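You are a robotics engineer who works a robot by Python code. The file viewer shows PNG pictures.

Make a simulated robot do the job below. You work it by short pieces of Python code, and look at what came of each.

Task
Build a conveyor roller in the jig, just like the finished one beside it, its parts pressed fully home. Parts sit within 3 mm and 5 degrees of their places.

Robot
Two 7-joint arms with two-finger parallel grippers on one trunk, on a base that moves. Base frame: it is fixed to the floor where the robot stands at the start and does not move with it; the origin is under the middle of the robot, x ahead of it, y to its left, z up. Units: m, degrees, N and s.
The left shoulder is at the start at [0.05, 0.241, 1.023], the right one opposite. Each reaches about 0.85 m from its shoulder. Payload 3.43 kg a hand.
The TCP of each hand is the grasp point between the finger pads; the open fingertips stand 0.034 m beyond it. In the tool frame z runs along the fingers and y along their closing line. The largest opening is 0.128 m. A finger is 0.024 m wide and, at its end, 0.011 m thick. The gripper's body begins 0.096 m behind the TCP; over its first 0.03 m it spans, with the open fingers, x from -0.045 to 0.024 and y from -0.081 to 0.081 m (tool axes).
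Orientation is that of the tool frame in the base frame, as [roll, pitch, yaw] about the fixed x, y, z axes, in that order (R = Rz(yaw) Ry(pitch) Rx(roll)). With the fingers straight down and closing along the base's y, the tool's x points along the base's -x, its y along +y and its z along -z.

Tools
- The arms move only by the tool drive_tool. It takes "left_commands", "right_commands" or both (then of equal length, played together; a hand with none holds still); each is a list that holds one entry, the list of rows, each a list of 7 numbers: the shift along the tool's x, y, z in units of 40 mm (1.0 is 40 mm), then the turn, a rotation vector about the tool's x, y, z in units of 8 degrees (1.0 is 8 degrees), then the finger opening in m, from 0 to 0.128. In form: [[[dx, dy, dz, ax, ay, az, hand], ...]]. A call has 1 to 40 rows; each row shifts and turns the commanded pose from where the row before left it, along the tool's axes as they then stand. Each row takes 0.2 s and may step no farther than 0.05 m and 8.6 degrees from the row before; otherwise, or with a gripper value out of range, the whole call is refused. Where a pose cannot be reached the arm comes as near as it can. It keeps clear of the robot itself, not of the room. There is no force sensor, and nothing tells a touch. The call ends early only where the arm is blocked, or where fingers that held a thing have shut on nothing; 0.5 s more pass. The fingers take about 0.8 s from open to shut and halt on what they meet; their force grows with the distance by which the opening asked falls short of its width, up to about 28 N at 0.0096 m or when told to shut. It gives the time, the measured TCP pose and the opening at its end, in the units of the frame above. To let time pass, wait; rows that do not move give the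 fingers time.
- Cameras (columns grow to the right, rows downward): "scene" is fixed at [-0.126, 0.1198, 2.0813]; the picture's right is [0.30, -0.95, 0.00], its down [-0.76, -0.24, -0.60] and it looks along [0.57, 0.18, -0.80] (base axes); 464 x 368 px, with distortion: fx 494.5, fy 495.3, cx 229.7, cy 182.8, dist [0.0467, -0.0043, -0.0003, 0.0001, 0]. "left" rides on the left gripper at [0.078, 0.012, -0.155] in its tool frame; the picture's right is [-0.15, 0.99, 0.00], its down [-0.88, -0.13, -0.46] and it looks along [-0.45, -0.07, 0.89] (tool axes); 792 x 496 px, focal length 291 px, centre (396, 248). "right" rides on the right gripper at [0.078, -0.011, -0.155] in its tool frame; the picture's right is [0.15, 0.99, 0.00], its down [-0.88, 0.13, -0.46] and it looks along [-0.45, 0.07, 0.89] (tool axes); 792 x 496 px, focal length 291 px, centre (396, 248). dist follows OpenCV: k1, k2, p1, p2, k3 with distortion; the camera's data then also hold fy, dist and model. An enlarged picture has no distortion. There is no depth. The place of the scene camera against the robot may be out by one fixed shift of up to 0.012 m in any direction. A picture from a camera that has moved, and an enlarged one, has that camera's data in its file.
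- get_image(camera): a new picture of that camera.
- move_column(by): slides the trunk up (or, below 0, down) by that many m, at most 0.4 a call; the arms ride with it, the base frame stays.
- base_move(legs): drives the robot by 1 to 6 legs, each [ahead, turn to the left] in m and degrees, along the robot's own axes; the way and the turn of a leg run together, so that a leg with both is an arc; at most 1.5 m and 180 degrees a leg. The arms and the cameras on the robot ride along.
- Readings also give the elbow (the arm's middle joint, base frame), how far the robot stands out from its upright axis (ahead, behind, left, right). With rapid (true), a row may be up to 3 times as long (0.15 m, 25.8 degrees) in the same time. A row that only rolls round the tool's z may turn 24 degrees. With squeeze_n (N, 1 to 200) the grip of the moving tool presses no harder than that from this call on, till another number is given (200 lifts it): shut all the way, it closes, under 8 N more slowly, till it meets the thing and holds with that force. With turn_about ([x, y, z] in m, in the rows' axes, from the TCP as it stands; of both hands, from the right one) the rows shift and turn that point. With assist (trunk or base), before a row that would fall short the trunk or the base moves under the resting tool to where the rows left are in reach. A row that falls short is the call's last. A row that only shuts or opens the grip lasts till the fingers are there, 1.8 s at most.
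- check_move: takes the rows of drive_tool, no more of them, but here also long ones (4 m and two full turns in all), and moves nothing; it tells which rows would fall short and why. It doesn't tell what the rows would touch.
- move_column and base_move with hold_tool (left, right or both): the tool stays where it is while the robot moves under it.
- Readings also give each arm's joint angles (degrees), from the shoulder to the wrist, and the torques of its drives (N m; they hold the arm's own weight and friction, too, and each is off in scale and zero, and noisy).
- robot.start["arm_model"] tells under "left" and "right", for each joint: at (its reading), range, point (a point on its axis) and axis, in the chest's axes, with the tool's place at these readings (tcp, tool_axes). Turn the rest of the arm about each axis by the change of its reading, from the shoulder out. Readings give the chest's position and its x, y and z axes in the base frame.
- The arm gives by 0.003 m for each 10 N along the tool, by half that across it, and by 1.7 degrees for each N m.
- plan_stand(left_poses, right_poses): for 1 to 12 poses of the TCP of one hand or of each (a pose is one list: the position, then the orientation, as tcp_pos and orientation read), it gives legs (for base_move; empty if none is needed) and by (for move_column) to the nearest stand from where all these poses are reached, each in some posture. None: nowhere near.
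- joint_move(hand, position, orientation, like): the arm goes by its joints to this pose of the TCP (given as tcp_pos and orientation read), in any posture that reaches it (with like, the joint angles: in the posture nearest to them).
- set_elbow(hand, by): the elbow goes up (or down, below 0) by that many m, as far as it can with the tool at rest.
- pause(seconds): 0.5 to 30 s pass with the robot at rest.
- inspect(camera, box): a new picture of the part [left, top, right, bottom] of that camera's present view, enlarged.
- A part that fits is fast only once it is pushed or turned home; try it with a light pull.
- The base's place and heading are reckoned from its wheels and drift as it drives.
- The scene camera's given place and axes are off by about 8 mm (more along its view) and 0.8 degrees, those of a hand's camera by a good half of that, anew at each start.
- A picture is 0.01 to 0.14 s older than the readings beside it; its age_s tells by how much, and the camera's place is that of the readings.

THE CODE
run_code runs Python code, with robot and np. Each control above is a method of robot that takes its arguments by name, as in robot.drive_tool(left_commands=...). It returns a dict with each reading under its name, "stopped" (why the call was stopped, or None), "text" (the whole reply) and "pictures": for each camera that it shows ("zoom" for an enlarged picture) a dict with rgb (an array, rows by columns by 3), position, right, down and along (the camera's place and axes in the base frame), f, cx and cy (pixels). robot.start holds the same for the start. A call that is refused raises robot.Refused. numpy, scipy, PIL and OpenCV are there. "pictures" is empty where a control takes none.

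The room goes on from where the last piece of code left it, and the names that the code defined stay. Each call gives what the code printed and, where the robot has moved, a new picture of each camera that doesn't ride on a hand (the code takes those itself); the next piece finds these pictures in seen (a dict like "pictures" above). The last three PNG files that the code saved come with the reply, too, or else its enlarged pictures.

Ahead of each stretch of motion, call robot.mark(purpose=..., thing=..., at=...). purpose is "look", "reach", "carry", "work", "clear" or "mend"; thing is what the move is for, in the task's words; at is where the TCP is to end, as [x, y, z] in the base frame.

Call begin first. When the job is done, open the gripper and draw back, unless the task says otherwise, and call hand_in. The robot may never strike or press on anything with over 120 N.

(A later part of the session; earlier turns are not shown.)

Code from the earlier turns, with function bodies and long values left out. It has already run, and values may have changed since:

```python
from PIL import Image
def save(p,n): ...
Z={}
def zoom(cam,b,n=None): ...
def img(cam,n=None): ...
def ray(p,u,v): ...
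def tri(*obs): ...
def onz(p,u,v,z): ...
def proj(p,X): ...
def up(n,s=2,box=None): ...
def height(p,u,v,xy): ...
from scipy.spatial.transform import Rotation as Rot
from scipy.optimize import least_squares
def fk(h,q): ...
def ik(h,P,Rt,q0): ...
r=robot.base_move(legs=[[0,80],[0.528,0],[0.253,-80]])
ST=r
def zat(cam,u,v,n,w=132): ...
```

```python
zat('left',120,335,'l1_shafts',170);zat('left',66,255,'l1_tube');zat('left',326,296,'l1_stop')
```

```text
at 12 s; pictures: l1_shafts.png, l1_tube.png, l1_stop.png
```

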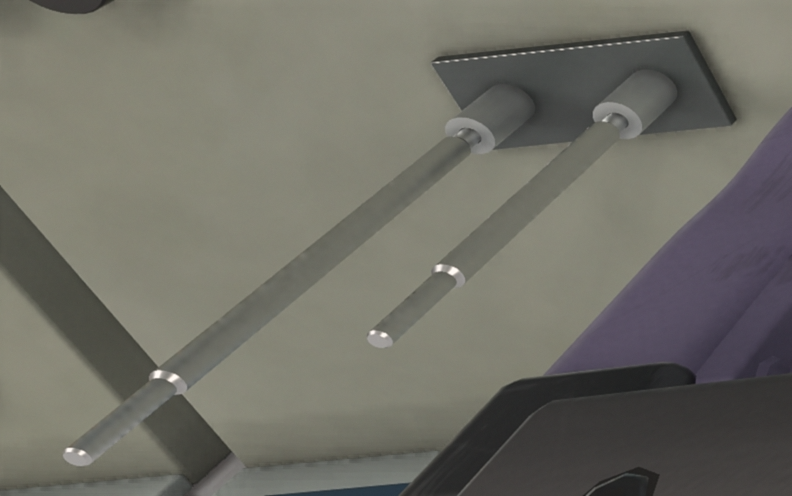

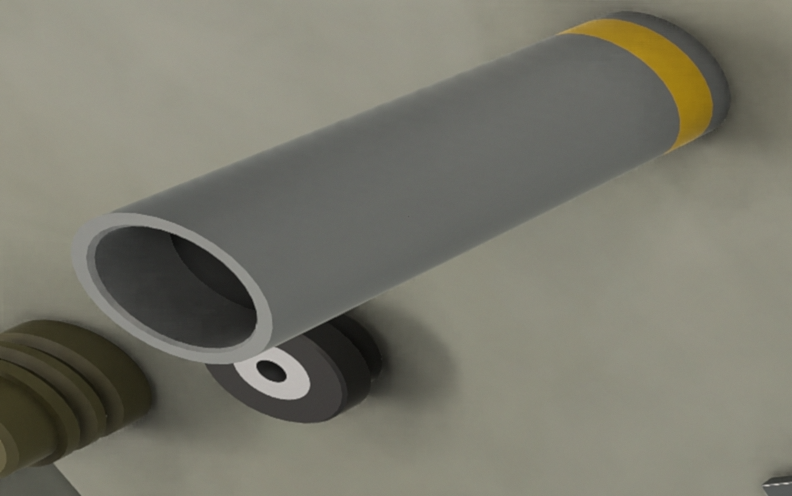

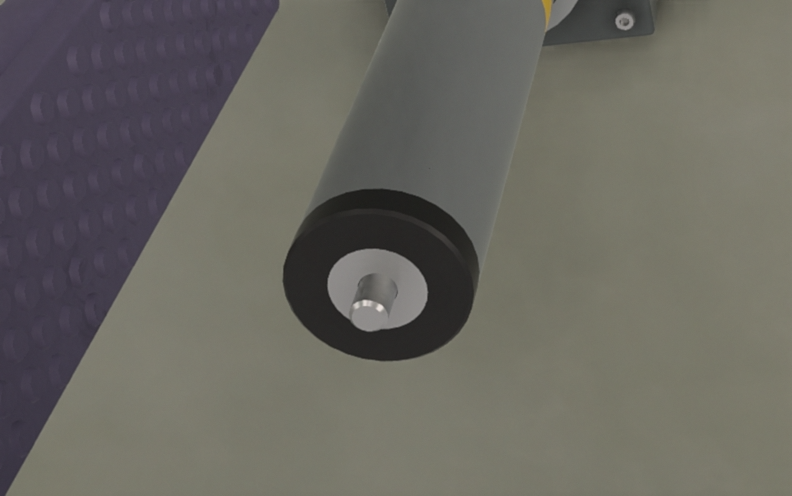

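```python
import copy
VIEW={}  # picture name -> (camera, stop id)
for n in ('a','b','c','jig','s_top','s_bot','shafts','tube'): VIEW[n]=('scene','S')
for n in ('r_parts','r_jig','r_sample','r0'): VIEW[n]=('right','R0')
for n in ('l_tube','l_sample','l0'): VIEW[n]=('left','L0')
for n in Z:
    if n.startswith('r1'): VIEW[n]=('right','R1')
    if n.startswith('l1'): VIEW[n]=('left','L1')
OBS=[]
def ob(n,**k):
    for a,b in k.items(): OBS.append((n,a,b))
ob('r1_jig',jfm=(296,111.5),jfp=(530,153.5),jbm=(265.5,347.5),jbp=(486.5,383.5),jh=(394.3,257.3))
ob('l1_jig',jfm=(238,165),jfp=(460.5,139.5),jbm=(330.5,369.5),jbp=(541,346),jh=(382,266.3))
ob('r_jig',jfm=(350,172),jfp=(558,198),jbm=(222,332),jh=(403,285))
ob('jig',jbp=(196,109),jbm=(330,147),jfp=(128,222),jh=(227,175))
ob('r1_sample',sfm=(253.5,67.5),sfp=(452,100.5),sbm=(194.5,256.5))
ob('l1_sample',sfm=(308,81),sfp=(480,62),sbp=(509,214))
ob('s_bot',sfp=(142.5,250.5),sfm=(270,286),sbm=(340,183.5))
ob('r_sample',sfm=(608,148),sbm=(463,287));ob('l_sample',sfp=(341,197))
ob('l1_stop',scap=(377.5,289),stip=(369,318));ob('s_top',scap=(134.5,100),stip=(128,83))
ob('r1_parts',cap=(558.3,268.5),head=(175,232));ob('l1_tube',cap=(271.5,371),tube=(172,288))
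ob('c',cap=(128,163),head=(323,188));ob('r_parts',cap=(515.5,289),head=(233,304))
ob('r1_tube',tube=(279,277));ob('tube',tube=(223,99.5))
ob('l1_shafts',ltip=(77,458),htip=(379,340),lhold=(470,135),hhold=(617,121))
ob('shafts',ltip=(287,27.5),htip=(142,59),lhold=(290.5,275.5),hhold=(154.5,239.5))
PAR=dict(J=[0.675,0.726,0],S=[0.75,0.97,0],scr=[0.04,0.805],zh=[0.815],zs=[1.012,1.024],cap=[0.738,0.281,0.81],head=[0.741,0.175,0.83],tube=[0.644,0.472,0.945],L=[0.848,0.445,1.012],H=[0.85,0.524,0.962],zho=[0.818],
  right=[0]*6,left=[0]*6,scene=[0]*6,odo=[0]*3)
PAR={k:np.array(v,float) for k,v in PAR.items()}
def wpt(P,k):
    if k[0] in 'js' and k[1:] in ('fm','fp','bm','bp'):
        c=P['J' if k[0]=='j' else 'S'];s=P['scr'][0];a=c[2]
        dx=s*(1 if k[1]=='b' else -1);dy=s*(1 if k[2]=='p' else -1)
        return np.array([c[0]+dx*np.cos(a)-dy*np.sin(a),c[1]+dx*np.sin(a)+dy*np.cos(a),P['scr'][1]])
    if k=='jh': return np.r_[P['J'][:2],P['zh']]
    if k=='scap': return np.r_[P['S'][:2],P['zs'][0]]
    if k=='stip': return np.r_[P['S'][:2],P['zs'][1]]
    if k=='ltip': return P['L']
    if k=='htip': return P['H']
    if k=='lhold': return np.r_[P['L'][:2],P['zho']]
    if k=='hhold': return np.r_[P['H'][:2],P['zho']]
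    return P[k]
def cam(n,P=None):
    P=PAR if P is None else P
    p=Z[n];c,s=VIEW[n]
    R=np.stack([p['right'],p['down'],p['along']],1);o=np.array(p['position'],float)
    e=P[c]+P.get('v'+s,0)
    o=o+R@e[:3];R=R@Rot.from_rotvec(e[3:]).as_matrix()
    if s in ('S','R0','L0'):
        Rz=Rot.from_euler('z',P['odo'][2]).as_matrix();c0=np.array([0.28,0.66,0])
        o=Rz@(o-c0)+c0+np.r_[P['odo'][:2],0];R=Rz@R
    q=dict(p);q.update(position=o,right=R[:,0],down=R[:,1],along=R[:,2]);return q
PRI=dict(right=[0.003]*3+[0.005]*3,left=[0.003]*3+[0.005]*3,scene=[0.008,0.008,0.012]+[0.01]*3,odo=[0.02,0.02,0.03])
EXTRA=[]
def ba(verbose=True):
    for n,_,_ in OBS:
        s=VIEW[n][1]
        if s!='S' and 'v'+s not in PAR: PAR['v'+s]=np.zeros(6);PRI['v'+s]=[0.0004]*3+[0.0012]*3
    keys=list(PAR);sz=np.cumsum([0]+[len(PAR[k]) for k in keys])
    un=lambda x:{k:x[sz[i]:sz[i+1]] for i,k in enumerate(keys)}
    def f(x):
        P=un(x);C={n:cam(n,P) for n in set(o[0] for o in OBS)}
        r=[(proj(C[n],wpt(P,k))-uv)/1.0 for n,k,uv in OBS]
        r+=[P[k]/np.array(s) for k,s in PRI.items()]
        r+=[np.atleast_1d(g(P)) for g in EXTRA]
        return np.concatenate(r)
    s=least_squares(f,np.concatenate([PAR[k] for k in keys]),x_scale=0.001,loss='soft_l1',f_scale=2)
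    PAR.update(un(s.x));sd=un(np.sqrt(np.diag(np.linalg.pinv(s.jac.T@s.jac))))
    res=s.fun[:2*len(OBS)].reshape(-1,2);print('rms',np.sqrt((res**2).mean()))
    for o,e in zip(OBS,res):
        if np.abs(e).max()>2: print('  big',o,e)
    if verbose:
        for k in keys: print(k,PAR[k],'+-',sd[k])
ba()
```

```text
rms 0.4512211579332085
J [ 0.6972  0.7042 -0.0257] +- [0.0026 0.0028 0.0042]
S [ 0.7722  0.949  -0.024 ] +- [0.0027 0.0025 0.0047]
scr [0.0396 0.8105] +- [0.0003 0.0044]
zh [0.8181] +- [0.0044]
zs [1.0158 1.0275] +- [0.0034 0.0033]
cap [0.7527 0.2605 0.8101] +- [0.0036 0.0051 0.0046]
head [0.7512 0.155  0.8328] +- [0.0038 0.0058 0.0045]
tube [0.6654 0.4516 0.9464] +- [0.0029 0.0039 0.0038]
L [0.868  0.4235 1.015 ] +- [0.0036 0.0042 0.0035]
H [0.8701 0.5023 0.9657] +- [0.0034 0.0038 0.0037]
zho [0.8221] +- [0.0045]
right [ 0.0023 -0.      0.0016 -0.0049 -0.0073  0.0055] +- [0.0026 0.0023 0.0023 0.0022 0.0021 0.0033]
left [-0.0011  0.0004 -0.0016  0.0029  0.0103  0.0009] +- [0.0025 0.0023 0.0023 0.002  0.002  0.0033]
scene [ 0.0104  0.0019 -0.0016  0.0018 -0.0008 -0.0067] +- [0.004  0.0038 0.0056 0.0021 0.0028 0.0031]
odo [ 0.0215 -0.0077 -0.009 ] +- [0.0035 0.0049 0.0019]
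vR1 [-0.      0.0001 -0.0001 -0.0012 -0.0002  0.0015] +- [0.0004 0.0004 0.0004 0.0013 0.001  0.0013]
vL1 [ 0.     -0.0001 -0.      0.0008  0.0006 -0.0007] +- [0.0004 0.0004 0.0004 0.0012 0.0011 0.0012]
vR0 [ 0.0001 -0.0001  0.0001  0.0008 -0.0002 -0.0011] +- [0.0004 0.0004 0.0004 0.0012 0.001  0.0012]
vL0 [-0.      0.0001 -0.     -0.0006 -0.0001  0.0007] +- [0.0004 0.0004 0.0004 0.0012 0.0011 0.0012]
at 12 s; pictures: none, as the robot has not moved
```

```python
import cv2
from scipy.ndimage import map_coordinates, gaussian_filter
def circ(c,z,r,n=72,a0=0,a1=360):
    a=np.radians(np.linspace(a0,a1,n,endpoint=False));return np.stack([c[0]+r*np.cos(a),c[1]+r*np.sin(a),np.full(n,z)],1)
def overlay(n,cs,s=2,box=None,out=None,C=None):
    C=cam(n) if C is None else C
    im=np.asarray(Z[n]['rgb']).astype('uint8')
    if box is None: box=[0,0,im.shape[1],im.shape[0]]
    im=cv2.resize(im[box[1]:box[3],box[0]:box[2]],None,fx=s,fy=s,interpolation=cv2.INTER_CUBIC)
    im=(255*(im/255.)**0.7).astype('uint8')
    cols=[(255,0,0),(0,255,0),(0,128,255),(255,0,255),(0,255,255),(255,255,0)]
    for i,c in enumerate(cs):
        pts=circ(*c) if isinstance(c,tuple) else c
        for u,v in proj(C,pts):
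            cv2.circle(im,(int(round((u-box[0]+.5)*s-.5)),int(round((v-box[1]+.5)*s-.5))),1,cols[i%6],-1)
    Image.fromarray(im).save((out or n+'_ov')+'.png')
zt=0.788
h=PAR['head'];c=PAR['cap'];J=PAR['J']
headc=lambda h:[(h,h[2],0.0125),(h,h[2]-0.003,0.0195),(h,h[2]-0.014,0.024),(h,h[2]-0.045,0.024),(h,h[2]-0.006,0.008)]
capc=lambda c:[(c,c[2],0.0052),(c,c[2],0.013),(c,c[2]-0.001,0.025),(c,c[2]-0.010,0.025),(c,c[2]-0.020,0.0195)]
overlay('r1_parts',headc(h)+capc(c),2,[80,100,700,380])
overlay('r_parts',headc(h)+capc(c),2,[120,130,640,380])
overlay('l1_jig',[(J,0.8285,0.035),(J,0.8285,0.028),(J,0.818,0.026),(J,0.818,0.0065),(J,0.805,0.035)],3,[200,80,610,400])
```

```text
at 12 s; pictures: r1_parts_ov.png, r_parts_ov.png, l1_jig_ov.png
```

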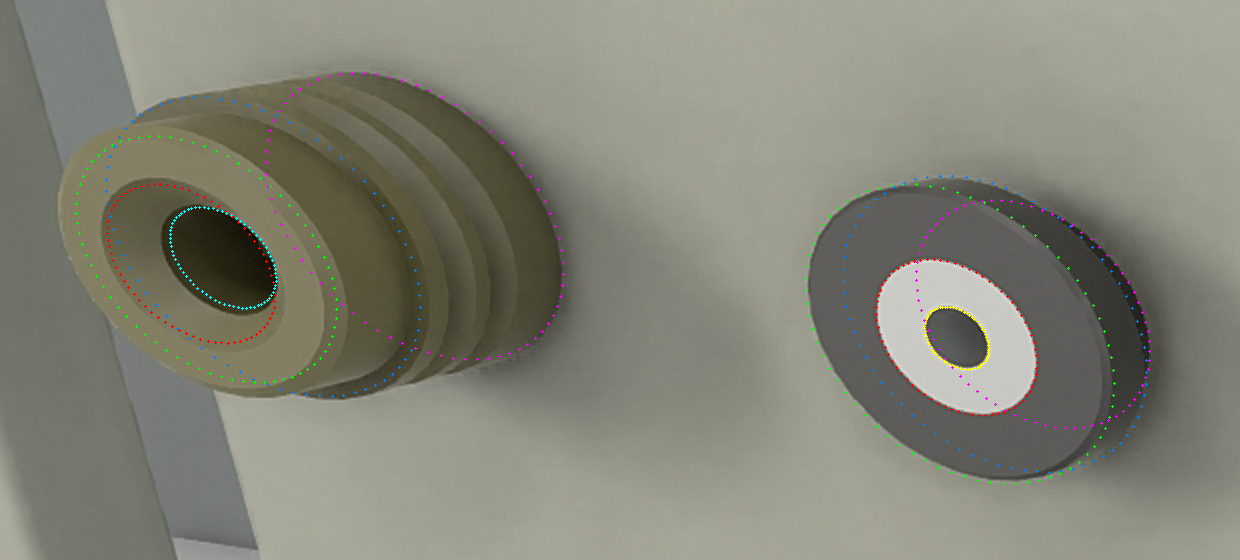

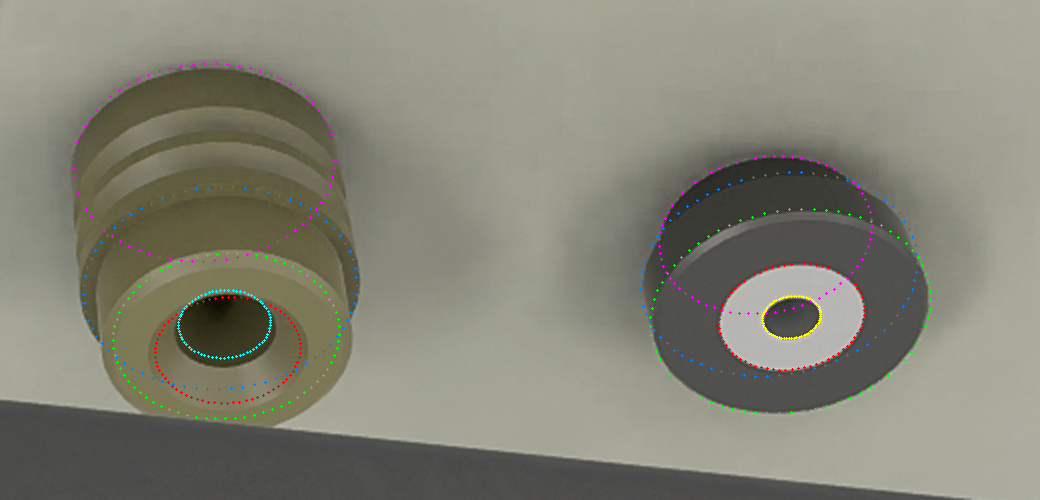

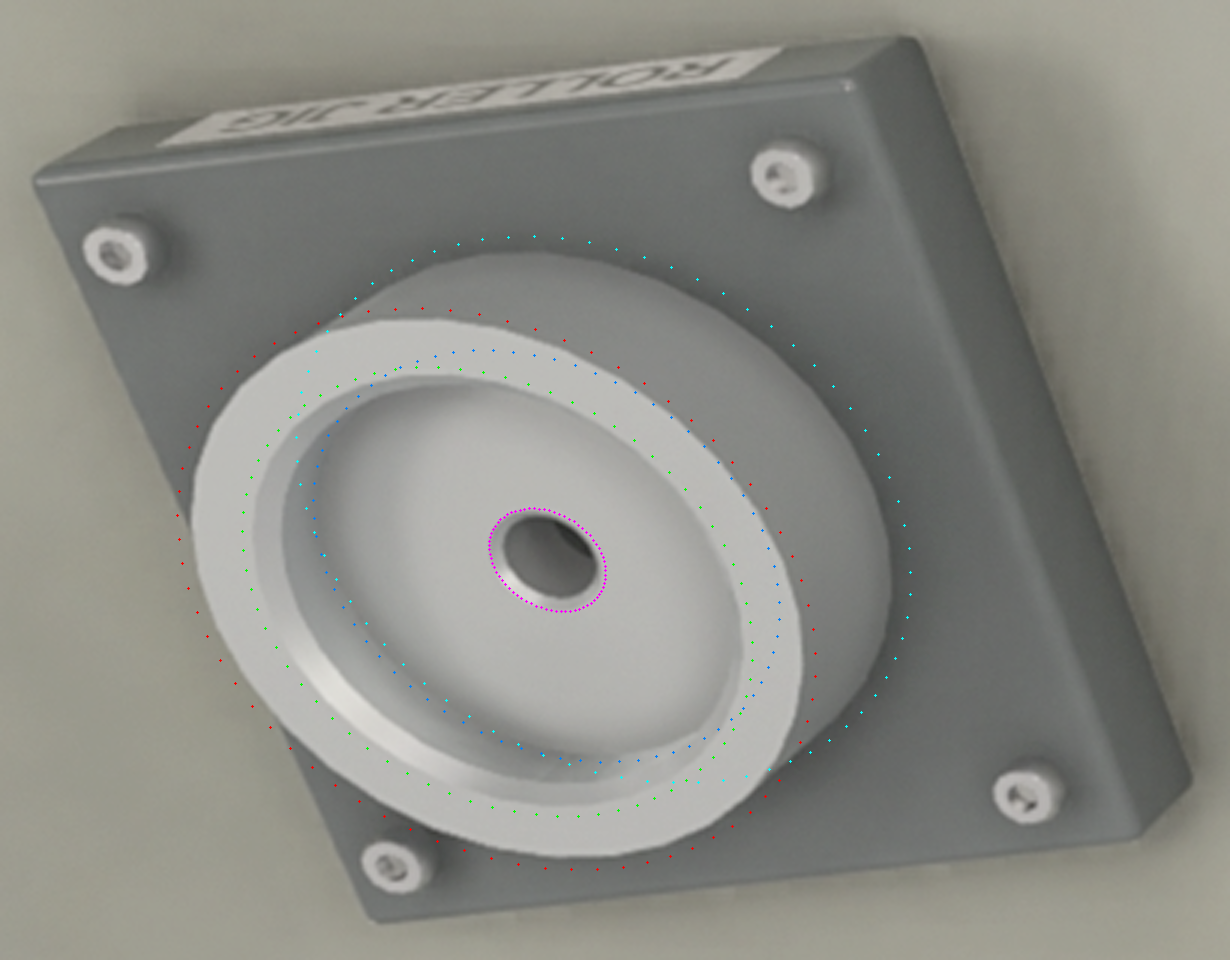

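```python
zat('right',296,222,'r1_fa');zat('right',496,246,'r1_fb')
for n in ('r1_fa','r1_fb'): VIEW[n]=('right','R1')
def pose(r,h='right'): return np.array(r[h+'_tcp_pos']),Rot.from_euler('xyz',r[h+'_orientation'],degrees=True).as_matrix()
print(ST['right_tcp_pos'],ST['right_orientation'])
P0,R0=pose(ST)
p=Z['r1'];print(R0.T@(p['position']-P0),R0.T@np.stack([p['right'],p['down'],p['along']],1))
def fing(P,R,w,sg):
    t=np.linspace(0,1,20)[:,None]
    L=[np.array([-0.012,sg*w/2,0.034])*(1-t)+t*np.array([0.012,sg*w/2,0.034]),np.array([-0.012,sg*w/2,0.034])*(1-t)+t*np.array([-0.012,sg*w/2,0]),np.array([0.012,sg*w/2,0.034])*(1-t)+t*np.array([0.012,sg*w/2,0]),np.array([0.012,sg*w/2,0.034])*(1-t)+t*np.array([0.012,sg*(w/2+0.011),0.034])]
    return np.concatenate(L)@R.T+P
overlay('r1_fa',[fing(P0,R0,0.128,-1)],1);overlay('r1_fb',[fing(P0,R0,0.128,1)],1)
```

```text
[0.6524, 0.7045, 1.2677] [179.9, 0.0, 180.0]
[ 0.0784 -0.013  -0.1533] [[ 0.1476 -0.8805 -0.4505]
 [ 0.9891  0.132   0.066 ]
 [ 0.0013 -0.4553  0.8904]]
at 12 s; pictures: r1_fb.png, r1_fa_ov.png, r1_fb_ov.png
```

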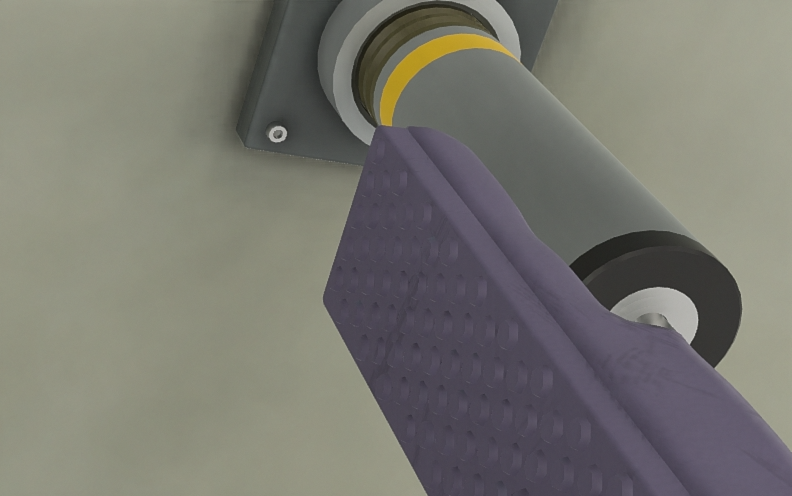

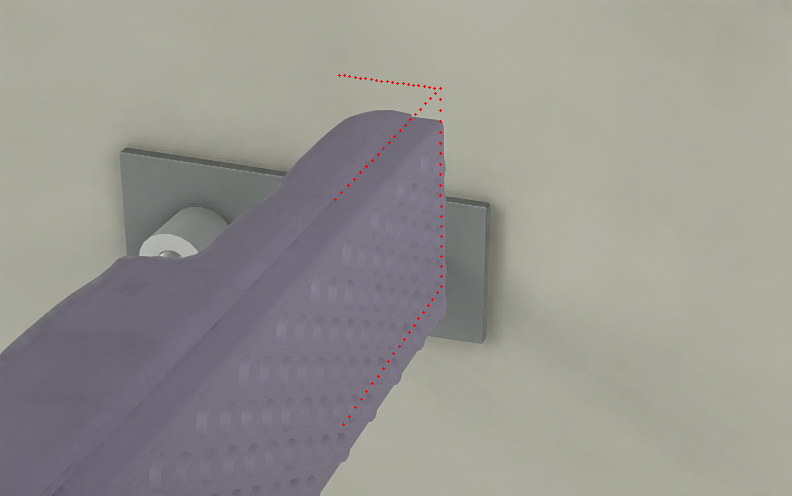

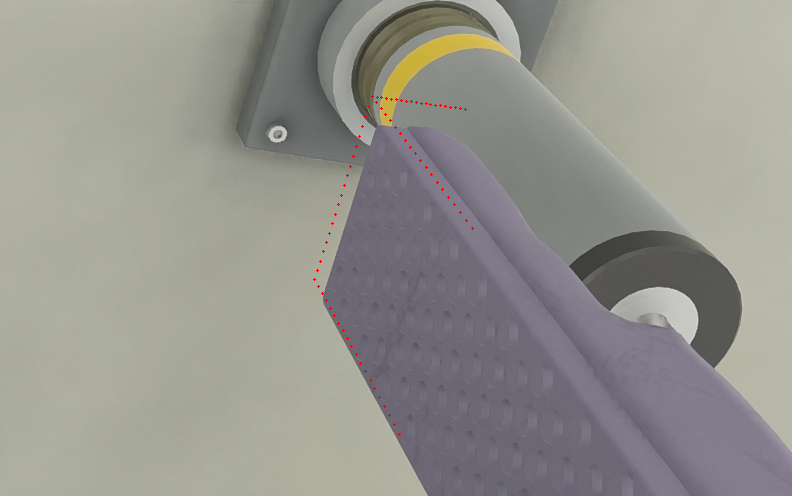

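```python
tC=np.array([0.0783,-0.0115,-0.1547]);al=np.array([-0.452,0.067,0.8895]);al/=np.linalg.norm(al)
ri=np.array([al[1],-al[0],0]);ri/=np.linalg.norm(ri);RC=np.stack([ri,np.cross(al,ri),al],1);print(RC)
def tcam(n,P=None):
    P=PAR if P is None else P;e=P['right'];R=RC@Rot.from_rotvec(e[3:]).as_matrix()
    q=dict(Z[n]);q.update(position=tC+RC@e[:3],right=R[:,0],down=R[:,1],along=R[:,2]);return q
EXTRA[:]=[lambda P:(proj(tcam('r1_fa',P),[0,-0.064,0.034])-[444,217])/4,lambda P:(proj(tcam('r1_fb',P),[0,0.064,0.034])-[351,212])/4]
for k in PRI:
    if k[0]=='v': PRI[k]=[0.0008]*3+[0.0015]*3
ba()
print(robot.get_image(camera='right').keys())
from scipy.interpolate import CubicSpline
def Ryaw(y): return Rot.from_euler('xyz',[180,0,y],degrees=True).as_matrix()
CMD=dict(P=P0.copy(),R=R0.copy(),w=0.128)
def rows_from(Ps,Rs,ws,P=None,R=None):
    P=CMD['P'] if P is None else P;R=CMD['R'] if R is None else R;rows=[]
    for p,r,w in zip(Ps,Rs,ws):
        rows.append([*(R.T@(p-P)/0.04),*(np.degrees(Rot.from_matrix(R.T@r).as_rotvec())/8),float(w)]);P,R=p,r
    return [[float(x) for x in r] for r in rows]
def plan(way,R=None,w=None,step=0.035,rad=0.04,ease=True,turn=(0,1),n=None):
    # polyline with rounded corners, eased timing
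    pts=[CMD['P']]+[np.array(p,float) for p in way];D=[pts[0]]
    for i in range(1,len(pts)-1):
        a,b,c=pts[i-1],pts[i],pts[i+1];rr=rad[i-1] if np.ndim(rad) else rad
        la,lc=np.linalg.norm(a-b),np.linalg.norm(c-b)
        p0=b+(a-b)/la*min(rr,la*(0.5 if i>1 else 1));p1=b+(c-b)/lc*min(rr,lc*(0.5 if i<len(pts)-2 else 1))
        D+=[(1-t)**2*p0+2*t*(1-t)*b+t*t*p1 for t in np.linspace(0,1,12)]
    D=np.array(D+[pts[-1]]);s=np.r_[0,np.cumsum(np.linalg.norm(np.diff(D,axis=0),axis=1))]
    if n is None: n=max(1,int(np.ceil(s[-1]/step))+(2 if ease else 0))
    v=np.ones(n)
    if ease and n>=4: v[0]=v[-1]=0.3;v[1]=v[-2]=0.7
    t=np.cumsum(v)/v.sum()
    Ps=np.stack([np.interp(t*s[-1],s,D[:,k]) for k in range(3)],1)
    R=CMD['R'] if R is None else R;rv=Rot.from_matrix(CMD['R'].T@R).as_rotvec()
    Rs=[CMD['R']@Rot.from_rotvec(rv*np.clip((x-turn[0])/(turn[1]-turn[0]),0,1)).as_matrix() for x in t]
    w=CMD['w'] if w is None else w
    return list(Ps),Rs,[w]*n
LOG=[]
def go(pl,show=True,**kw):
    r=robot.drive_tool(right_commands=[rows_from(*pl)],**kw)
    CMD.update(P=np.array(pl[0][-1]),R=pl[1][-1],w=pl[2][-1])
    P,R=pose(r);LOG.append((dict(CMD),r))
    if show: print('stopped',r['stopped'],'t',r['time_s'],'cmd',CMD['P'],'meas-cmd mm',((P-CMD['P'])*1000).round(1),'rot',np.degrees(Rot.from_matrix(R@CMD['R'].T).as_rotvec()).round(2),'open',r['right_opening'],'\n q',r['right_joint angles'],'tq',r['right_joint torques'],'elbow',r['right_elbow'],'chest',r['chest position'])
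    if r['stopped']: print(r['text'])
    return r
def chk(pl): print(robot.check_move(right_commands=[rows_from(*pl)])['text'])
RW=Ryaw(150)
h=PAR['head']
pl=plan([[h[0]-0.02,h[1]+0.12,1.10],[h[0],h[1],0.98],[h[0],h[1],0.90]],R=RW,w=0.08,step=0.045,rad=0.1);print(len(pl[0]));chk(pl)
```

```text
[[ 0.1466 -0.8799 -0.452 ]
 [ 0.9892  0.1304  0.067 ]
 [ 0.     -0.4569  0.8895]]
rms 0.44514884090126877
J [ 0.6955  0.7015 -0.0281] +- [0.0016 0.0011 0.0038]
S [ 0.7714  0.947  -0.0265] +- [0.0019 0.0017 0.0044]
scr [0.0397 0.8057] +- [0.0003 0.0037]
zh [0.8133] +- [0.0037]
zs [1.0118 1.0235] +- [0.0026 0.0025]
cap [0.7502 0.2562 0.8053] +- [0.0024 0.0033 0.0039]
head [0.7484 0.1504 0.8281] +- [0.0027 0.004  0.0038]
tube [0.6631 0.4482 0.9421] +- [0.0017 0.0021 0.003 ]
L [0.8664 0.4195 1.011 ] +- [0.0026 0.0024 0.0027]
H [0.8686 0.4986 0.9615] +- [0.0025 0.002  0.003 ]
zho [0.8173] +- [0.0038]
right [ 0.0001 -0.0037  0.0032 -0.0046 -0.0082  0.0078] +- [0.0005 0.0006 0.001  0.0023 0.002  0.0028]
left [-0.0021 -0.0016  0.0003  0.0033  0.0089  0.0026] +- [0.0024 0.0018 0.0015 0.0021 0.002  0.003 ]
scene [ 0.0103  0.0047 -0.0036  0.0015  0.0008 -0.0044] +- [0.0036 0.0036 0.0052 0.0021 0.0026 0.0027]
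odo [ 0.0191 -0.0093 -0.0086] +- [0.0033 0.0048 0.0022]
vR1 [-0.      0.0005 -0.0003 -0.0014 -0.0001  0.0014] +- [0.0008 0.0008 0.0008 0.0015 0.0012 0.0015]
vL1 [-0.     -0.0003 -0.      0.0007  0.001  -0.0003] +- [0.0008 0.0008 0.0008 0.0014 0.0014 0.0014]
vR0 [ 0.0002 -0.0003  0.0003  0.0007 -0.0003 -0.0009] +- [0.0008 0.0008 0.0008 0.0014 0.0013 0.0014]
vL0 [-0.0001  0.0002  0.0001 -0.0004 -0.0003  0.0006] +- [0.0008 0.0008 0.0008 0.0015 0.0014 0.0015]
dict_keys(['stopped', 'text', 'taken', 'pictures'])
18
every row is in reach
at 12 s; pictures: scene
```

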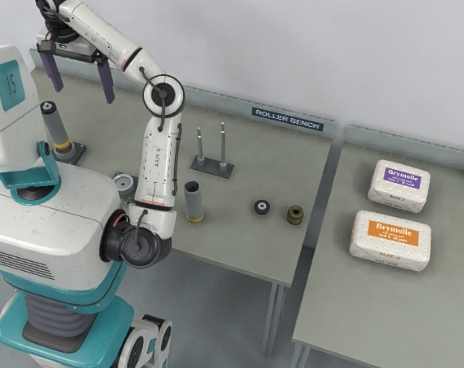

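```python
robot.mark(purpose='reach',thing='drive head (olive end piece) of the roller',at=[float(h[0]),float(h[1]),0.833])
r=go(pl)
STOP={}
def shot(camn,X,n,stop,w=132,sv=True):
    p=robot.get_image(camera=camn)['pictures'][camn];Z['_']=p;VIEW['_']=(camn,stop)
    if X is None:
        Z[n]=p;save(p,n+'.png')
    else:
        u,v=proj(cam('_'),X);zat(camn,u,v,n,w)
    VIEW[n]=(camn,stop)
    if camn=='right': STOP[stop]=(dict(CMD),LOG[-1][1])
shot('right',None,'r2','R2');shot('right',PAR['head']-[0,0,0.015],'r2_head','R2',160);shot('right',PAR['cap'],'r2_cap','R2')
```

```text
stopped None t 16.4 cmd [0.7484 0.1504 0.9   ] meas-cmd mm [ 1.4 -1.6 -1.4] rot [-0.14 -0.04  0.2 ] open 0.0799 
 q [102.2, 70.4, -113.5, 79.5, -83.9, 79.0, -142.5] tq [9.33, -1.92, 4.68, -0.46, -0.03, 0.0, 0.05] elbow [0.4539, 0.1276, 1.1893] chest [0.2839, 0.6571, 1.1716]
at 16 s; pictures: scene, r2.png, r2_head.png, r2_cap.png
```

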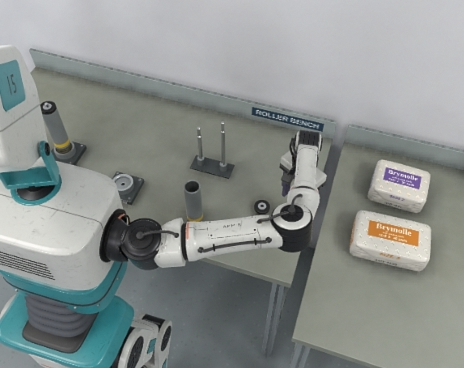

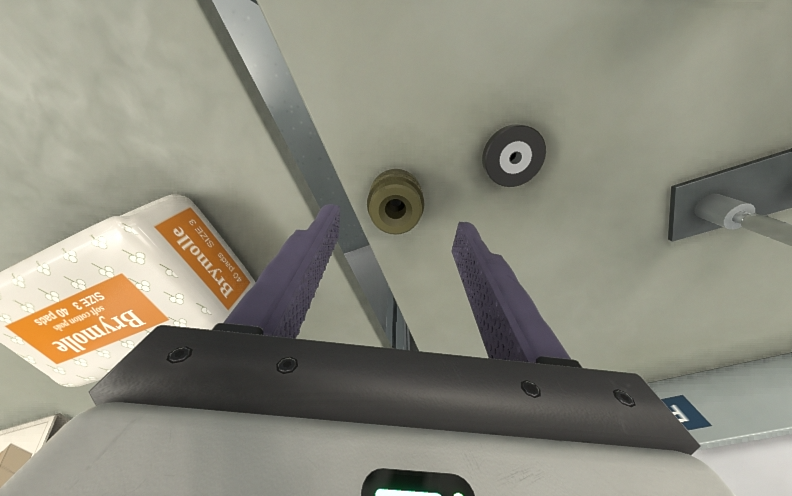

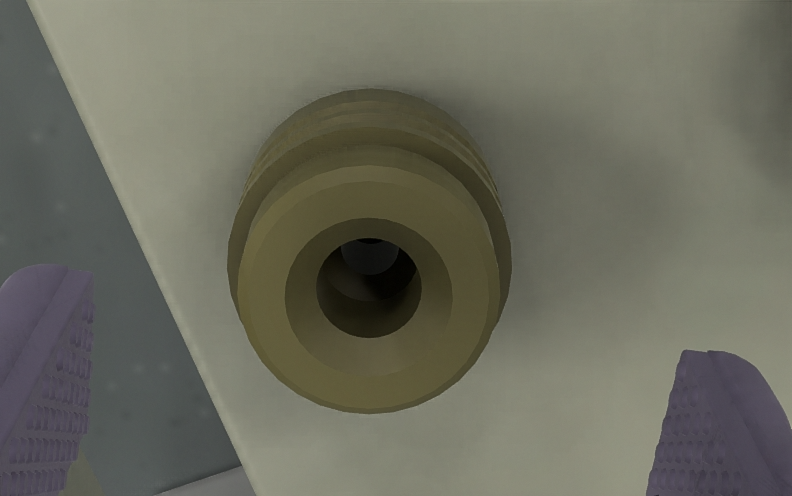

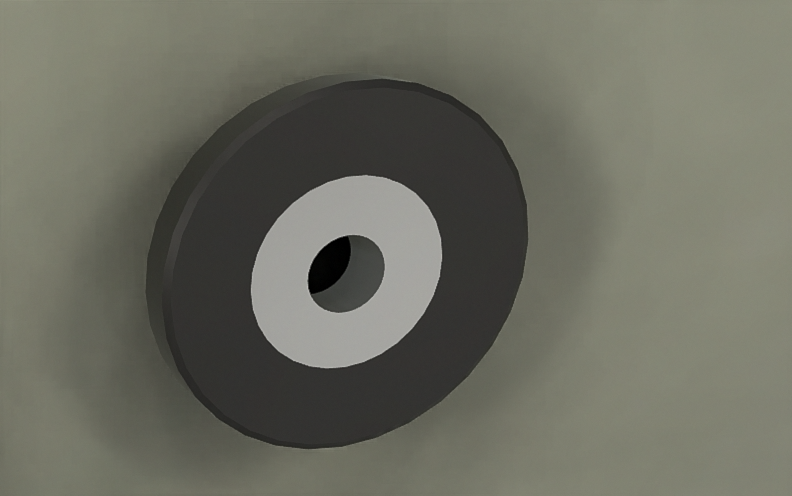

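```python
def fitc(n,c,z,r,C=None,a0=0,a1=360,win=6,fixr=False,sign=0,N=72,it=3,mask=None):
    C=cam(n) if C is None else C
    im=gaussian_filter(np.asarray(Z[n]['rgb']).astype(float),(1,1,0));c=np.array(c[:2],float)
    for k in range(it):
        p=proj(C,circ(c,z,r,N,a0,a1));q=proj(C,circ(c,z,r,N,a0+0.5,a1+0.5));t=q-p;t/=np.linalg.norm(t,axis=1)[:,None]
        nr=np.stack([t[:,1],-t[:,0]],1);o=proj(C,circ(c,z,r*1.02,N,a0,a1))-p;nr*=np.sign((nr*o).sum(1))[:,None]
        w=win if k==0 else min(win,3);s=np.arange(-w,w+.01,0.25)
        X=p[:,None,:]+s[None,:,None]*nr[:,None,:]
        V=np.stack([map_coordinates(im[...,j],[X[...,1],X[...,0]],order=3,mode='nearest') for j in range(3)],-1)
        G=np.gradient(V,axis=1);g=np.linalg.norm(G,axis=2) if sign==0 else sign*G.sum(2)
        j=g.argmax(1);E=X[np.arange(N),j]
        ok=(j>0)&(j<len(s)-1)&(E[:,0]>2)&(E[:,1]>2)&(E[:,0]<im.shape[1]-3)&(E[:,1]<im.shape[0]-3)
        if mask is not None: ok&=mask(E)
        W=np.array([onz(C,u,v,z)[:2] for u,v in E[ok]])
        f=(lambda x:np.linalg.norm(W-x[:2],axis=1)-(r if fixr else x[2]))
        so=least_squares(f,np.r_[c,r],loss='cauchy',f_scale=0.00015,x_scale=0.001)
        c=so.x[:2];r=r if fixr else so.x[2]
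    return c,r,proj(C,np.r_[c,z]),float(np.median(np.abs(so.fun))),int(ok.sum())
def setob(n,k,uv):
    OBS[:]=[o for o in OBS if not(o[0]==n and o[1]==k)];OBS.append((n,k,tuple(uv)))
h=PAR['head'];c=PAR['cap']
print(proj(cam('r2_head'),h),proj(cam('r2_cap'),c))
f=fitc('r2_head',onz(cam('r2_head'),369,298,h[2]),h[2],0.0133);print(f);setob('r2_head','head',f[2])
f=fitc('r2_cap',onz(cam('r2_cap'),346,273,c[2]),c[2],0.013,sign=-1);print(f);setob('r2_cap','cap',f[2])
for n in ('r1_parts','r_parts','c'):
    f=fitc(n,h,h[2],0.0133,win=3);print(n,f);setob(n,'head',f[2])
    f=fitc(n,c,c[2],0.013,win=3,sign=-1);print(n,f);setob(n,'cap',f[2])
ba()
```

```text
[397.6382 279.3497] [397.305  246.0044]
(array([0.7497, 0.1448]), np.float64(0.013603472974361137), array([368.1187, 298.6674]), 2.1384770689336294e-05, 71)
(array([0.7512, 0.249 ]), np.float64(0.012692283217094718), array([345.5927, 273.6264]), 1.55351144341875e-05, 72)
r1_parts (array([0.7486, 0.1507]), np.float64(0.01374578952356524), array([176.17  , 232.5665]), 3.1385080779097047e-05, 69)
r1_parts (array([0.7501, 0.2562]), np.float64(0.012893299455804141), array([557.969 , 268.3856]), 3.0130656058994197e-05, 72)
r_parts (array([0.7489, 0.1506]), np.float64(0.013766440084090217), array([233.6255, 305.7871]), 4.789317138292372e-05, 69)
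r_parts (array([0.7503, 0.2563]), np.float64(0.012927331324483959), array([515.4777, 288.5737]), 4.1466949579775474e-05, 72)
c (array([0.7483, 0.1502]), np.float64(0.013824371591388846), array([324.676, 189.652]), 2.0516902788538308e-05, 64)
c (array([0.7498, 0.256 ]), np.float64(0.012946397471822189), array([127.4193, 162.8355]), 1.817097176466144e-05, 72)
rms 0.3745646352523459
J [ 0.6971  0.7008 -0.0271] +- [0.0011 0.0009 0.0027]
S [ 0.7734  0.9487 -0.025 ] +- [0.0015 0.0012 0.0034]
scr [0.0401 0.8   ] +- [0.0001 0.0014]
zh [0.8077] +- [0.0014]
zs [1.008  1.0198] +- [0.0014 0.0013]
cap [0.7529 0.2508 0.7993] +- [0.0008 0.0006 0.0014]
head [0.7516 0.144  0.8223] +- [0.0008 0.0007 0.0016]
tube [0.6646 0.4449 0.9378] +- [0.0008 0.0007 0.0014]
L [0.8699 0.4163 1.0073] +- [0.001  0.0008 0.0013]
H [0.8721 0.4961 0.9573] +- [0.001  0.0008 0.0014]
zho [0.8118] +- [0.0015]
right [ 0.0001 -0.0037  0.0031 -0.0045 -0.0084  0.0069] +- [0.0005 0.0005 0.001  0.0021 0.0017 0.0019]
left [ 0.0004 -0.0028  0.      0.0034  0.0094  0.0013] +- [0.0017 0.0017 0.0015 0.002  0.0018 0.002 ]
scene [ 0.0095  0.0027 -0.01    0.0015 -0.0003 -0.006 ] +- [0.0034 0.0034 0.0024 0.0021 0.0023 0.0021]
odo [ 0.0165 -0.0174 -0.0088] +- [0.0016 0.0014 0.002 ]
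vR1 [-0.0004  0.0006 -0.0004 -0.0017 -0.0003  0.0009] +- [0.0007 0.0008 0.0007 0.0015 0.0012 0.0013]
vL1 [ 0.0001 -0.0003 -0.0001  0.0006  0.001  -0.0003] +- [0.0008 0.0008 0.0008 0.0014 0.0014 0.0014]
vR0 [ 0.0002 -0.0003  0.0005  0.0007 -0.0004 -0.0006] +- [0.0008 0.0008 0.0008 0.0014 0.0012 0.0013]
vL0 [-0.0001  0.0001  0.0001 -0.0003 -0.0003  0.0004] +- [0.0008 0.0008 0.0008 0.0014 0.0014 0.0014]
vR2 [ 0.     -0.     -0.      0.0001  0.0001  0.    ] +- [0.0004 0.0004 0.0004 0.0012 0.0012 0.0011]
at 16 s; pictures: none, as the robot has not moved
```

```python
def toolpose(n,corr=True):
    C=cam(n) if corr else Z[n];T=tcam(n) if corr else dict(position=tC,right=RC[:,0],down=RC[:,1],along=RC[:,2])
    M=lambda q:np.stack([q['right'],q['down'],q['along']],1)
    R=M(C)@M(T).T;return C['position']-R@T['position'],R
def rvd(A,B): return np.degrees(Rot.from_matrix(A@B.T).as_rotvec())
for n,(Pc,Rc) in (('r1',(P0,R0)),('r1_jig',(P0,R0)),('r1_fb',(P0,R0)),('r2',(CMD['P'],CMD['R'])),('r2_head',(CMD['P'],CMD['R'])),('r2_cap',(CMD['P'],CMD['R']))):
    for corr in (False,True):
        P,R=toolpose(n,corr);print(n,corr,((P-Pc)*1000).round(1),rvd(R,Rc).round(2))
def fkw(r,h='right'):
    p,R,_=fk(h,r[h+'_joint angles']);A=np.array(r['chest axes']).T
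    return A@p+r['chest position'],A@R
for rr,(Pc,Rc) in ((ST,(P0,R0)),(LOG[-1][1],(CMD['P'],CMD['R']))):
    P,R=fkw(rr);print('fk',((P-Pc)*1000).round(1),rvd(R,Rc).round(2))
h=PAR['head']
overlay('r2_head',[(h,h[2],0.0139),(h,h[2]-0.002,0.0215),(h,h[2]-0.016,0.025),(h,h[2]-0.044,0.0245),(h,h[2]-0.005,0.0089),(h,h[2]-0.016,0.0215)],2,[200,60,560,440])
```

```text
r1 False [-0.4 -1.7 -1.5] [-0.09  0.09  0.06]
r1 True [ 0.4 -2.1 -0.8] [-0.07  0.    0.  ]
r1_jig False [-0.4 -1.7 -1.5] [-0.09  0.09  0.06]
r1_jig True [ 0.4 -2.1 -0.8] [-0.07  0.    0.  ]
r1_fb False [-0.4 -1.7 -1.5] [-0.09  0.09  0.06]
r1_fb True [ 0.4 -2.1 -0.8] [-0.07  0.    0.  ]
r2 False [ 1.4 -3.2 -0.8] [-0.26  0.05  0.17]
r2 True [ 1.3 -3.1 -0.8] [-0.25  0.05  0.17]
r2_head False [ 1.4 -3.2 -0.8] [-0.26  0.05  0.17]
r2_head True [ 1.3 -3.1 -0.8] [-0.25  0.05  0.17]
r2_cap False [ 1.4 -3.2 -0.8] [-0.26  0.05  0.17]
r2_cap True [ 1.3 -3.1 -0.8] [-0.25  0.05  0.17]
fk [ 0.3 -0.5 -1.2] [-0.03 -0.08  0.09]
fk [ 0.4 -1.7 -1.7] [-0.17 -0.02  0.16]
at 16 s; pictures: r2_head_ov.png
```

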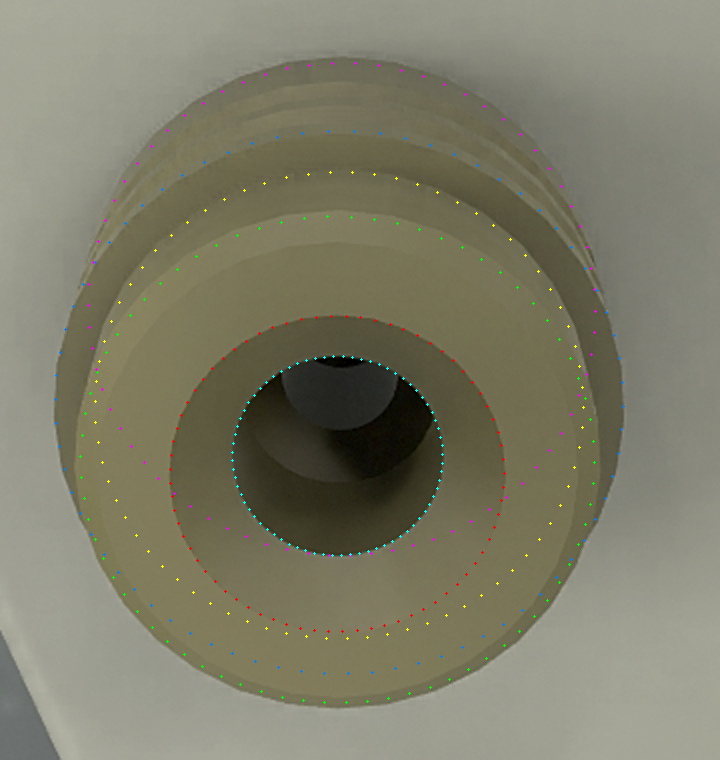

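```python
CMD['P']=CMD['P']+np.array([1.0,-2.5,-1.0])/1000
CMD['R']=Rot.from_rotvec(np.radians([-0.17,0,0.15])).as_matrix()@CMD['R']
def grip(pl,w,n=1):
    if pl is None: return [CMD['P']]*n,[CMD['R']]*n,[w]*n
    return pl[0]+[pl[0][-1]]*n,pl[1]+[pl[1][-1]]*n,pl[2]+[w]*n
G=np.array([h[0]-0.0003,h[1]+0.0006,0.827])
robot.mark(purpose='reach',thing='drive head (olive end piece) of the roller',at=G.tolist())
pl=plan([G+[0,0,0.035],G],R=RW,step=0.025,rad=0.02)
r=go(grip(grip(pl,0.08),0.0))
shot('right',None,'r3','R3');shot('right',PAR['head']-[0,0,0.015],'r3_head','R3',180);shot('right',PAR['cap'],'r3_cap','R3',160)
```

```text
stopped None t 18.6 cmd [0.7513 0.1446 0.827 ] meas-cmd mm [ 4.   5.3 16.1] rot [ 0.47 -1.78 -0.09] open 0.0004 
 q [94.6, 68.1, -115.3, 75.7, -82.2, 68.4, -144.3] tq [0.73, 0.39, -2.3, -1.01, -1.17, 0.35, 0.14] elbow [0.4675, 0.1354, 1.178] chest [0.2806, 0.6586, 1.1732]
at 19 s; pictures: scene, r3.png, r3_head.png, r3_cap.png
```

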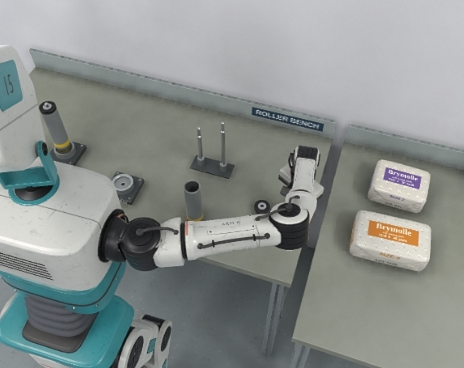

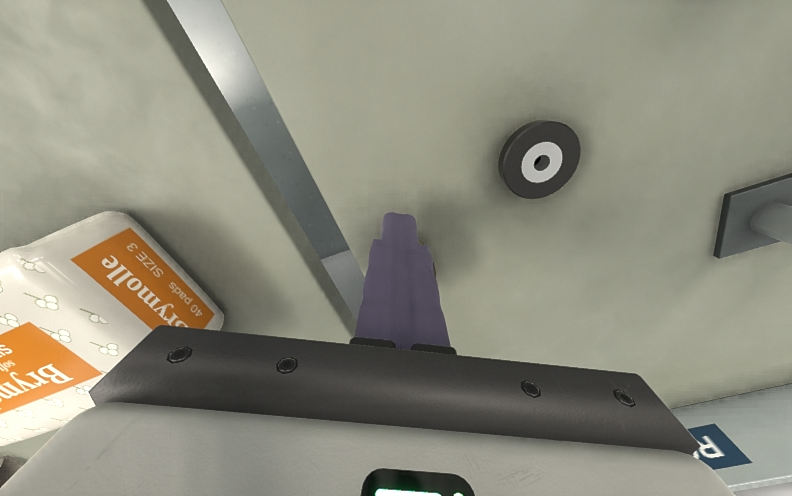

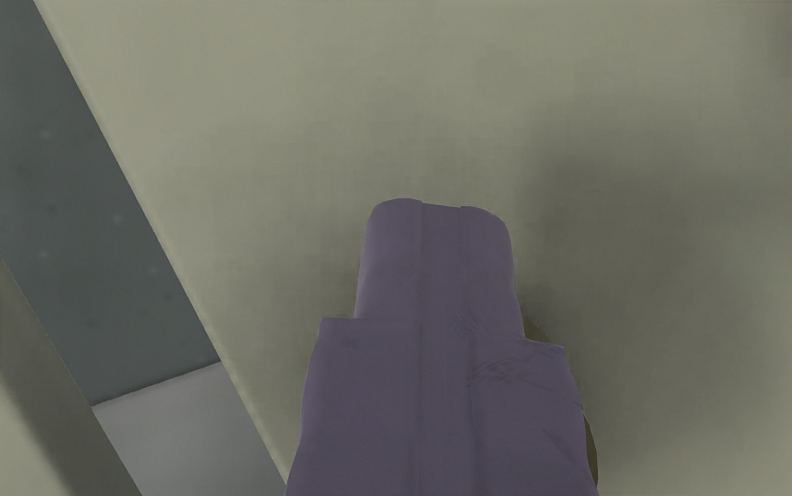

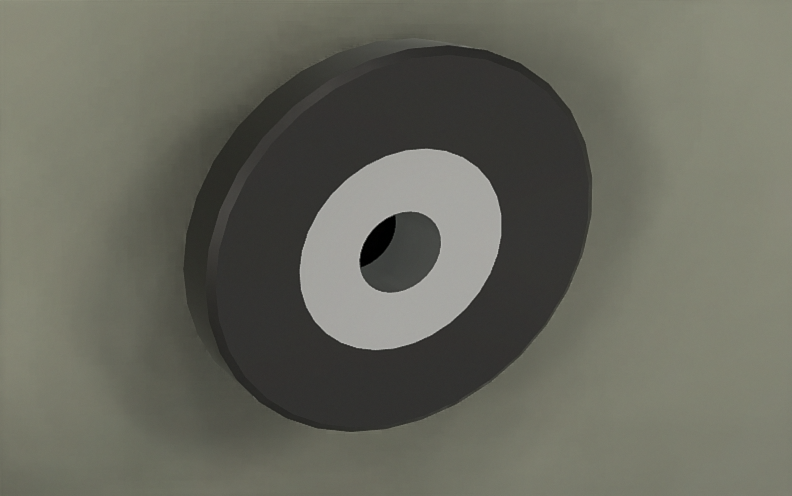

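```python
print(r['text'])
print(np.array(pl[0]),pl[2])
shot('scene',PAR['head'],'s3_head','S',77);up('s3_head')
shot('left',PAR['head'],'l3_head','L3')
shot('right',PAR['head']+np.array([0.03,-0.018,-0.02]),'r3_b','R3',160)
```

```text
time_s: 18.6
left_tcp_pos: [0.5854, 1.09, 1.2254]
left_orientation: [-180.0, 0.2, -179.9]
left_opening: 0.1279
left_joint angles: [12.4, 123.9, 14.6, 98.9, 129.5, -108.8, 16.5]
left_joint torques: [4.07, 9.26, 3.66, -3.36, 0.12, -0.17, -0.04]
left_elbow: [0.3144, 1.1542, 1.3508]
right_tcp_pos: [0.7553, 0.1499, 0.8431]
right_orientation: [178.7, 1.3, 149.9]
right_opening: 0.0004
right_joint angles: [94.6, 68.1, -115.3, 75.7, -82.2, 68.4, -144.3]
right_joint torques: [0.73, 0.39, -2.3, -1.01, -1.17, 0.35, 0.14]
right_elbow: [0.4675, 0.1354, 1.178]
right joints allow a turn about the tool's z of: [320.0, -20.0]
trunk travel left (down, up): [-0.344, 0.057]
robot x, y, heading: [0.2826, 0.6598, -0.0]
stands out: [0.522, 0.28, 0.568, 0.581]
chest position: [0.2806, 0.6586, 1.1732]
chest axes: [[1.0, -0.0005, 0.0025], [0.0005, 1.0, -0.0026], [-0.0025, 0.0026, 1.0]]
[[0.7498 0.1473 0.8918]
 [0.7506 0.1458 0.8751]
 [0.7512 0.1447 0.8511]
 [0.7513 0.1446 0.8342]
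 [0.7513 0.1446 0.827 ]] [0.08, 0.08, 0.08, 0.08, 0.08]
at 19 s; pictures: s3_head_up.png, l3_head.png, r3_b.png
```

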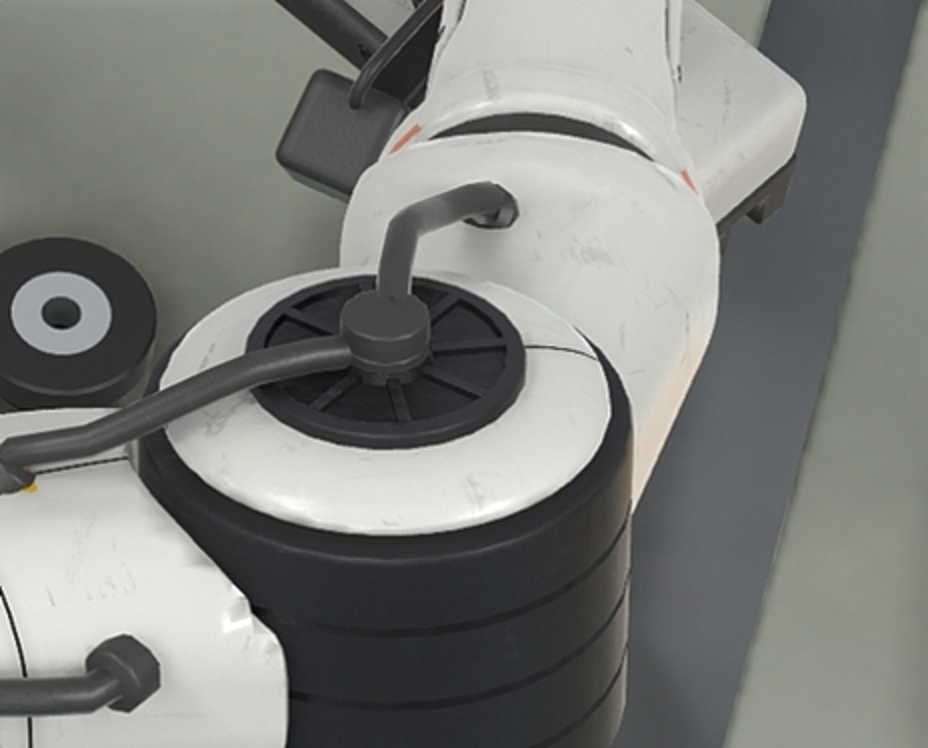

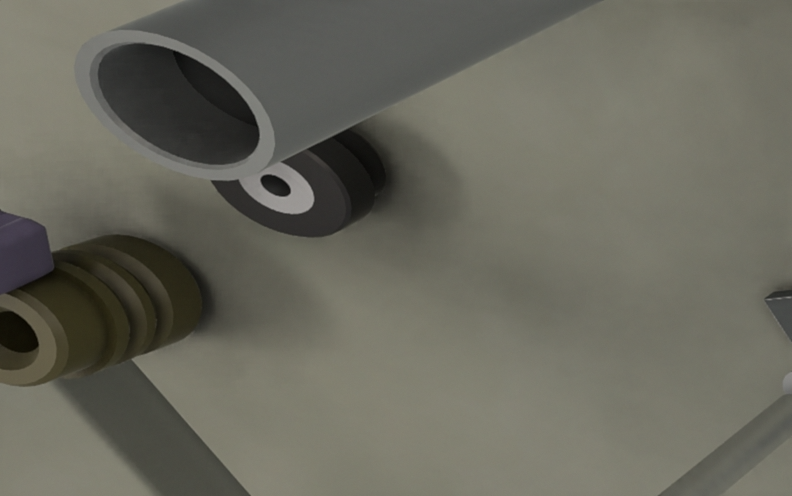

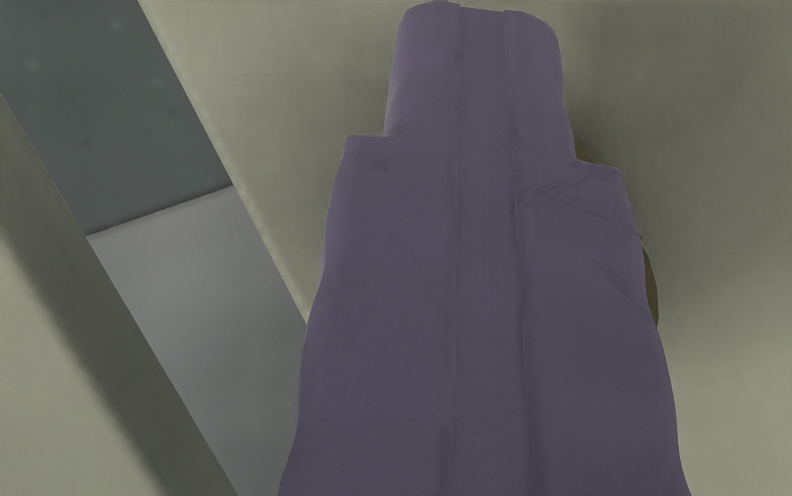

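```python
C=cam('l3_head');print('cap seen',onz(C,275.5,185.5,PAR['cap'][2]),PAR['cap'])
hn=onz(C,8,329,h[2]);print(hn)
f=fitc('l3_head',hn,h[2],0.0139,win=6,fixr=True);print(f)
hn=np.r_[f[0],h[2]]
headc=lambda h:[(h,h[2],0.0139),(h,h[2]-0.002,0.0219),(h,h[2]-0.016,0.025),(h,h[2]-0.044,0.025),(h,h[2]-0.005,0.0089)]
overlay('l3_head',headc(hn),3,[0,180,300,420])
P,R=pose(r);print('in tool',R.T@(hn-P), 'shift',hn-h)
```

```text
cap seen [0.7538 0.2503 0.7993] [0.7529 0.2508 0.7993]
[0.789  0.1374 0.8223]
(array([0.7871, 0.1403]), 0.0139, array([ 10.9133, 324.17  ]), 0.00034179874563014176, 31)
in tool [-0.0318  0.0071  0.0217] shift [ 0.0355 -0.0037  0.    ]
at 19 s; pictures: l3_head_ov.png
```

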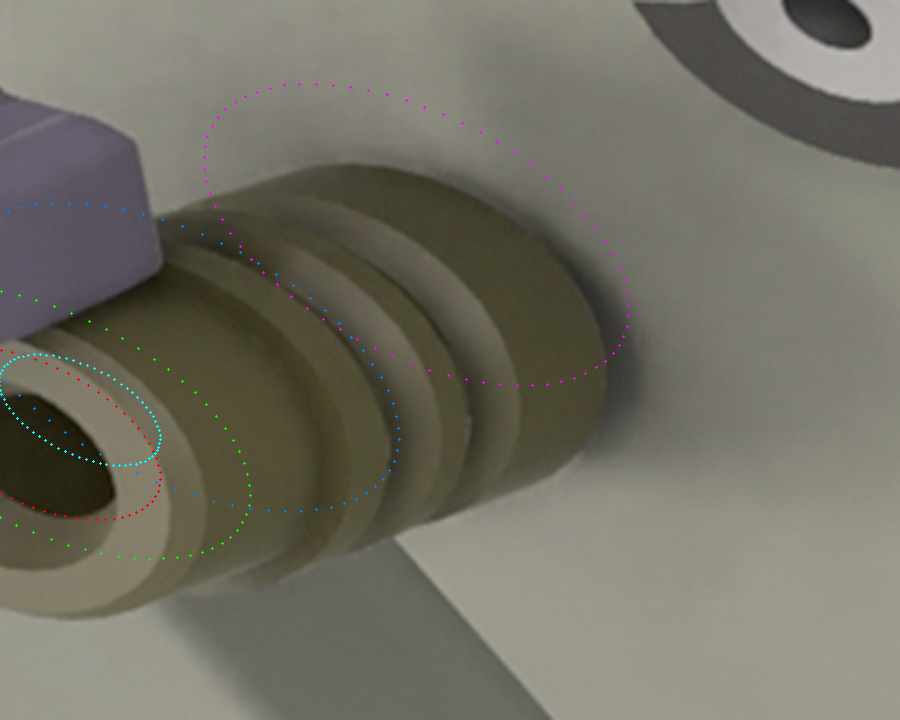

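```python
hn=onz(C,2,341,h[2]);print(hn)
f=fitc('l3_head',hn,h[2]-0.005,0.0089,win=4,fixr=True);print(f)
hn=np.r_[f[0],h[2]]
overlay('l3_head',headc(hn),3,[0,180,300,420])
print('in tool',R.T@(hn-P), 'shift',hn-h)
zt=0.7783
print('edge',onz(cam('r2'),257,5,zt),onz(cam('r2'),416,348,zt))
```

```text
[0.7939 0.1307 0.8223]
(array([0.794 , 0.1281]), 0.0089, array([ 11.2227, 334.149 ]), 0.00018347862433281282, 36)
in tool [-0.0439  0.0001  0.0218] shift [ 0.0424 -0.0159  0.    ]
edge [0.5804 0.1032 0.7783] [0.9473 0.0927 0.7783]
at 19 s; pictures: l3_head_ov.png
```

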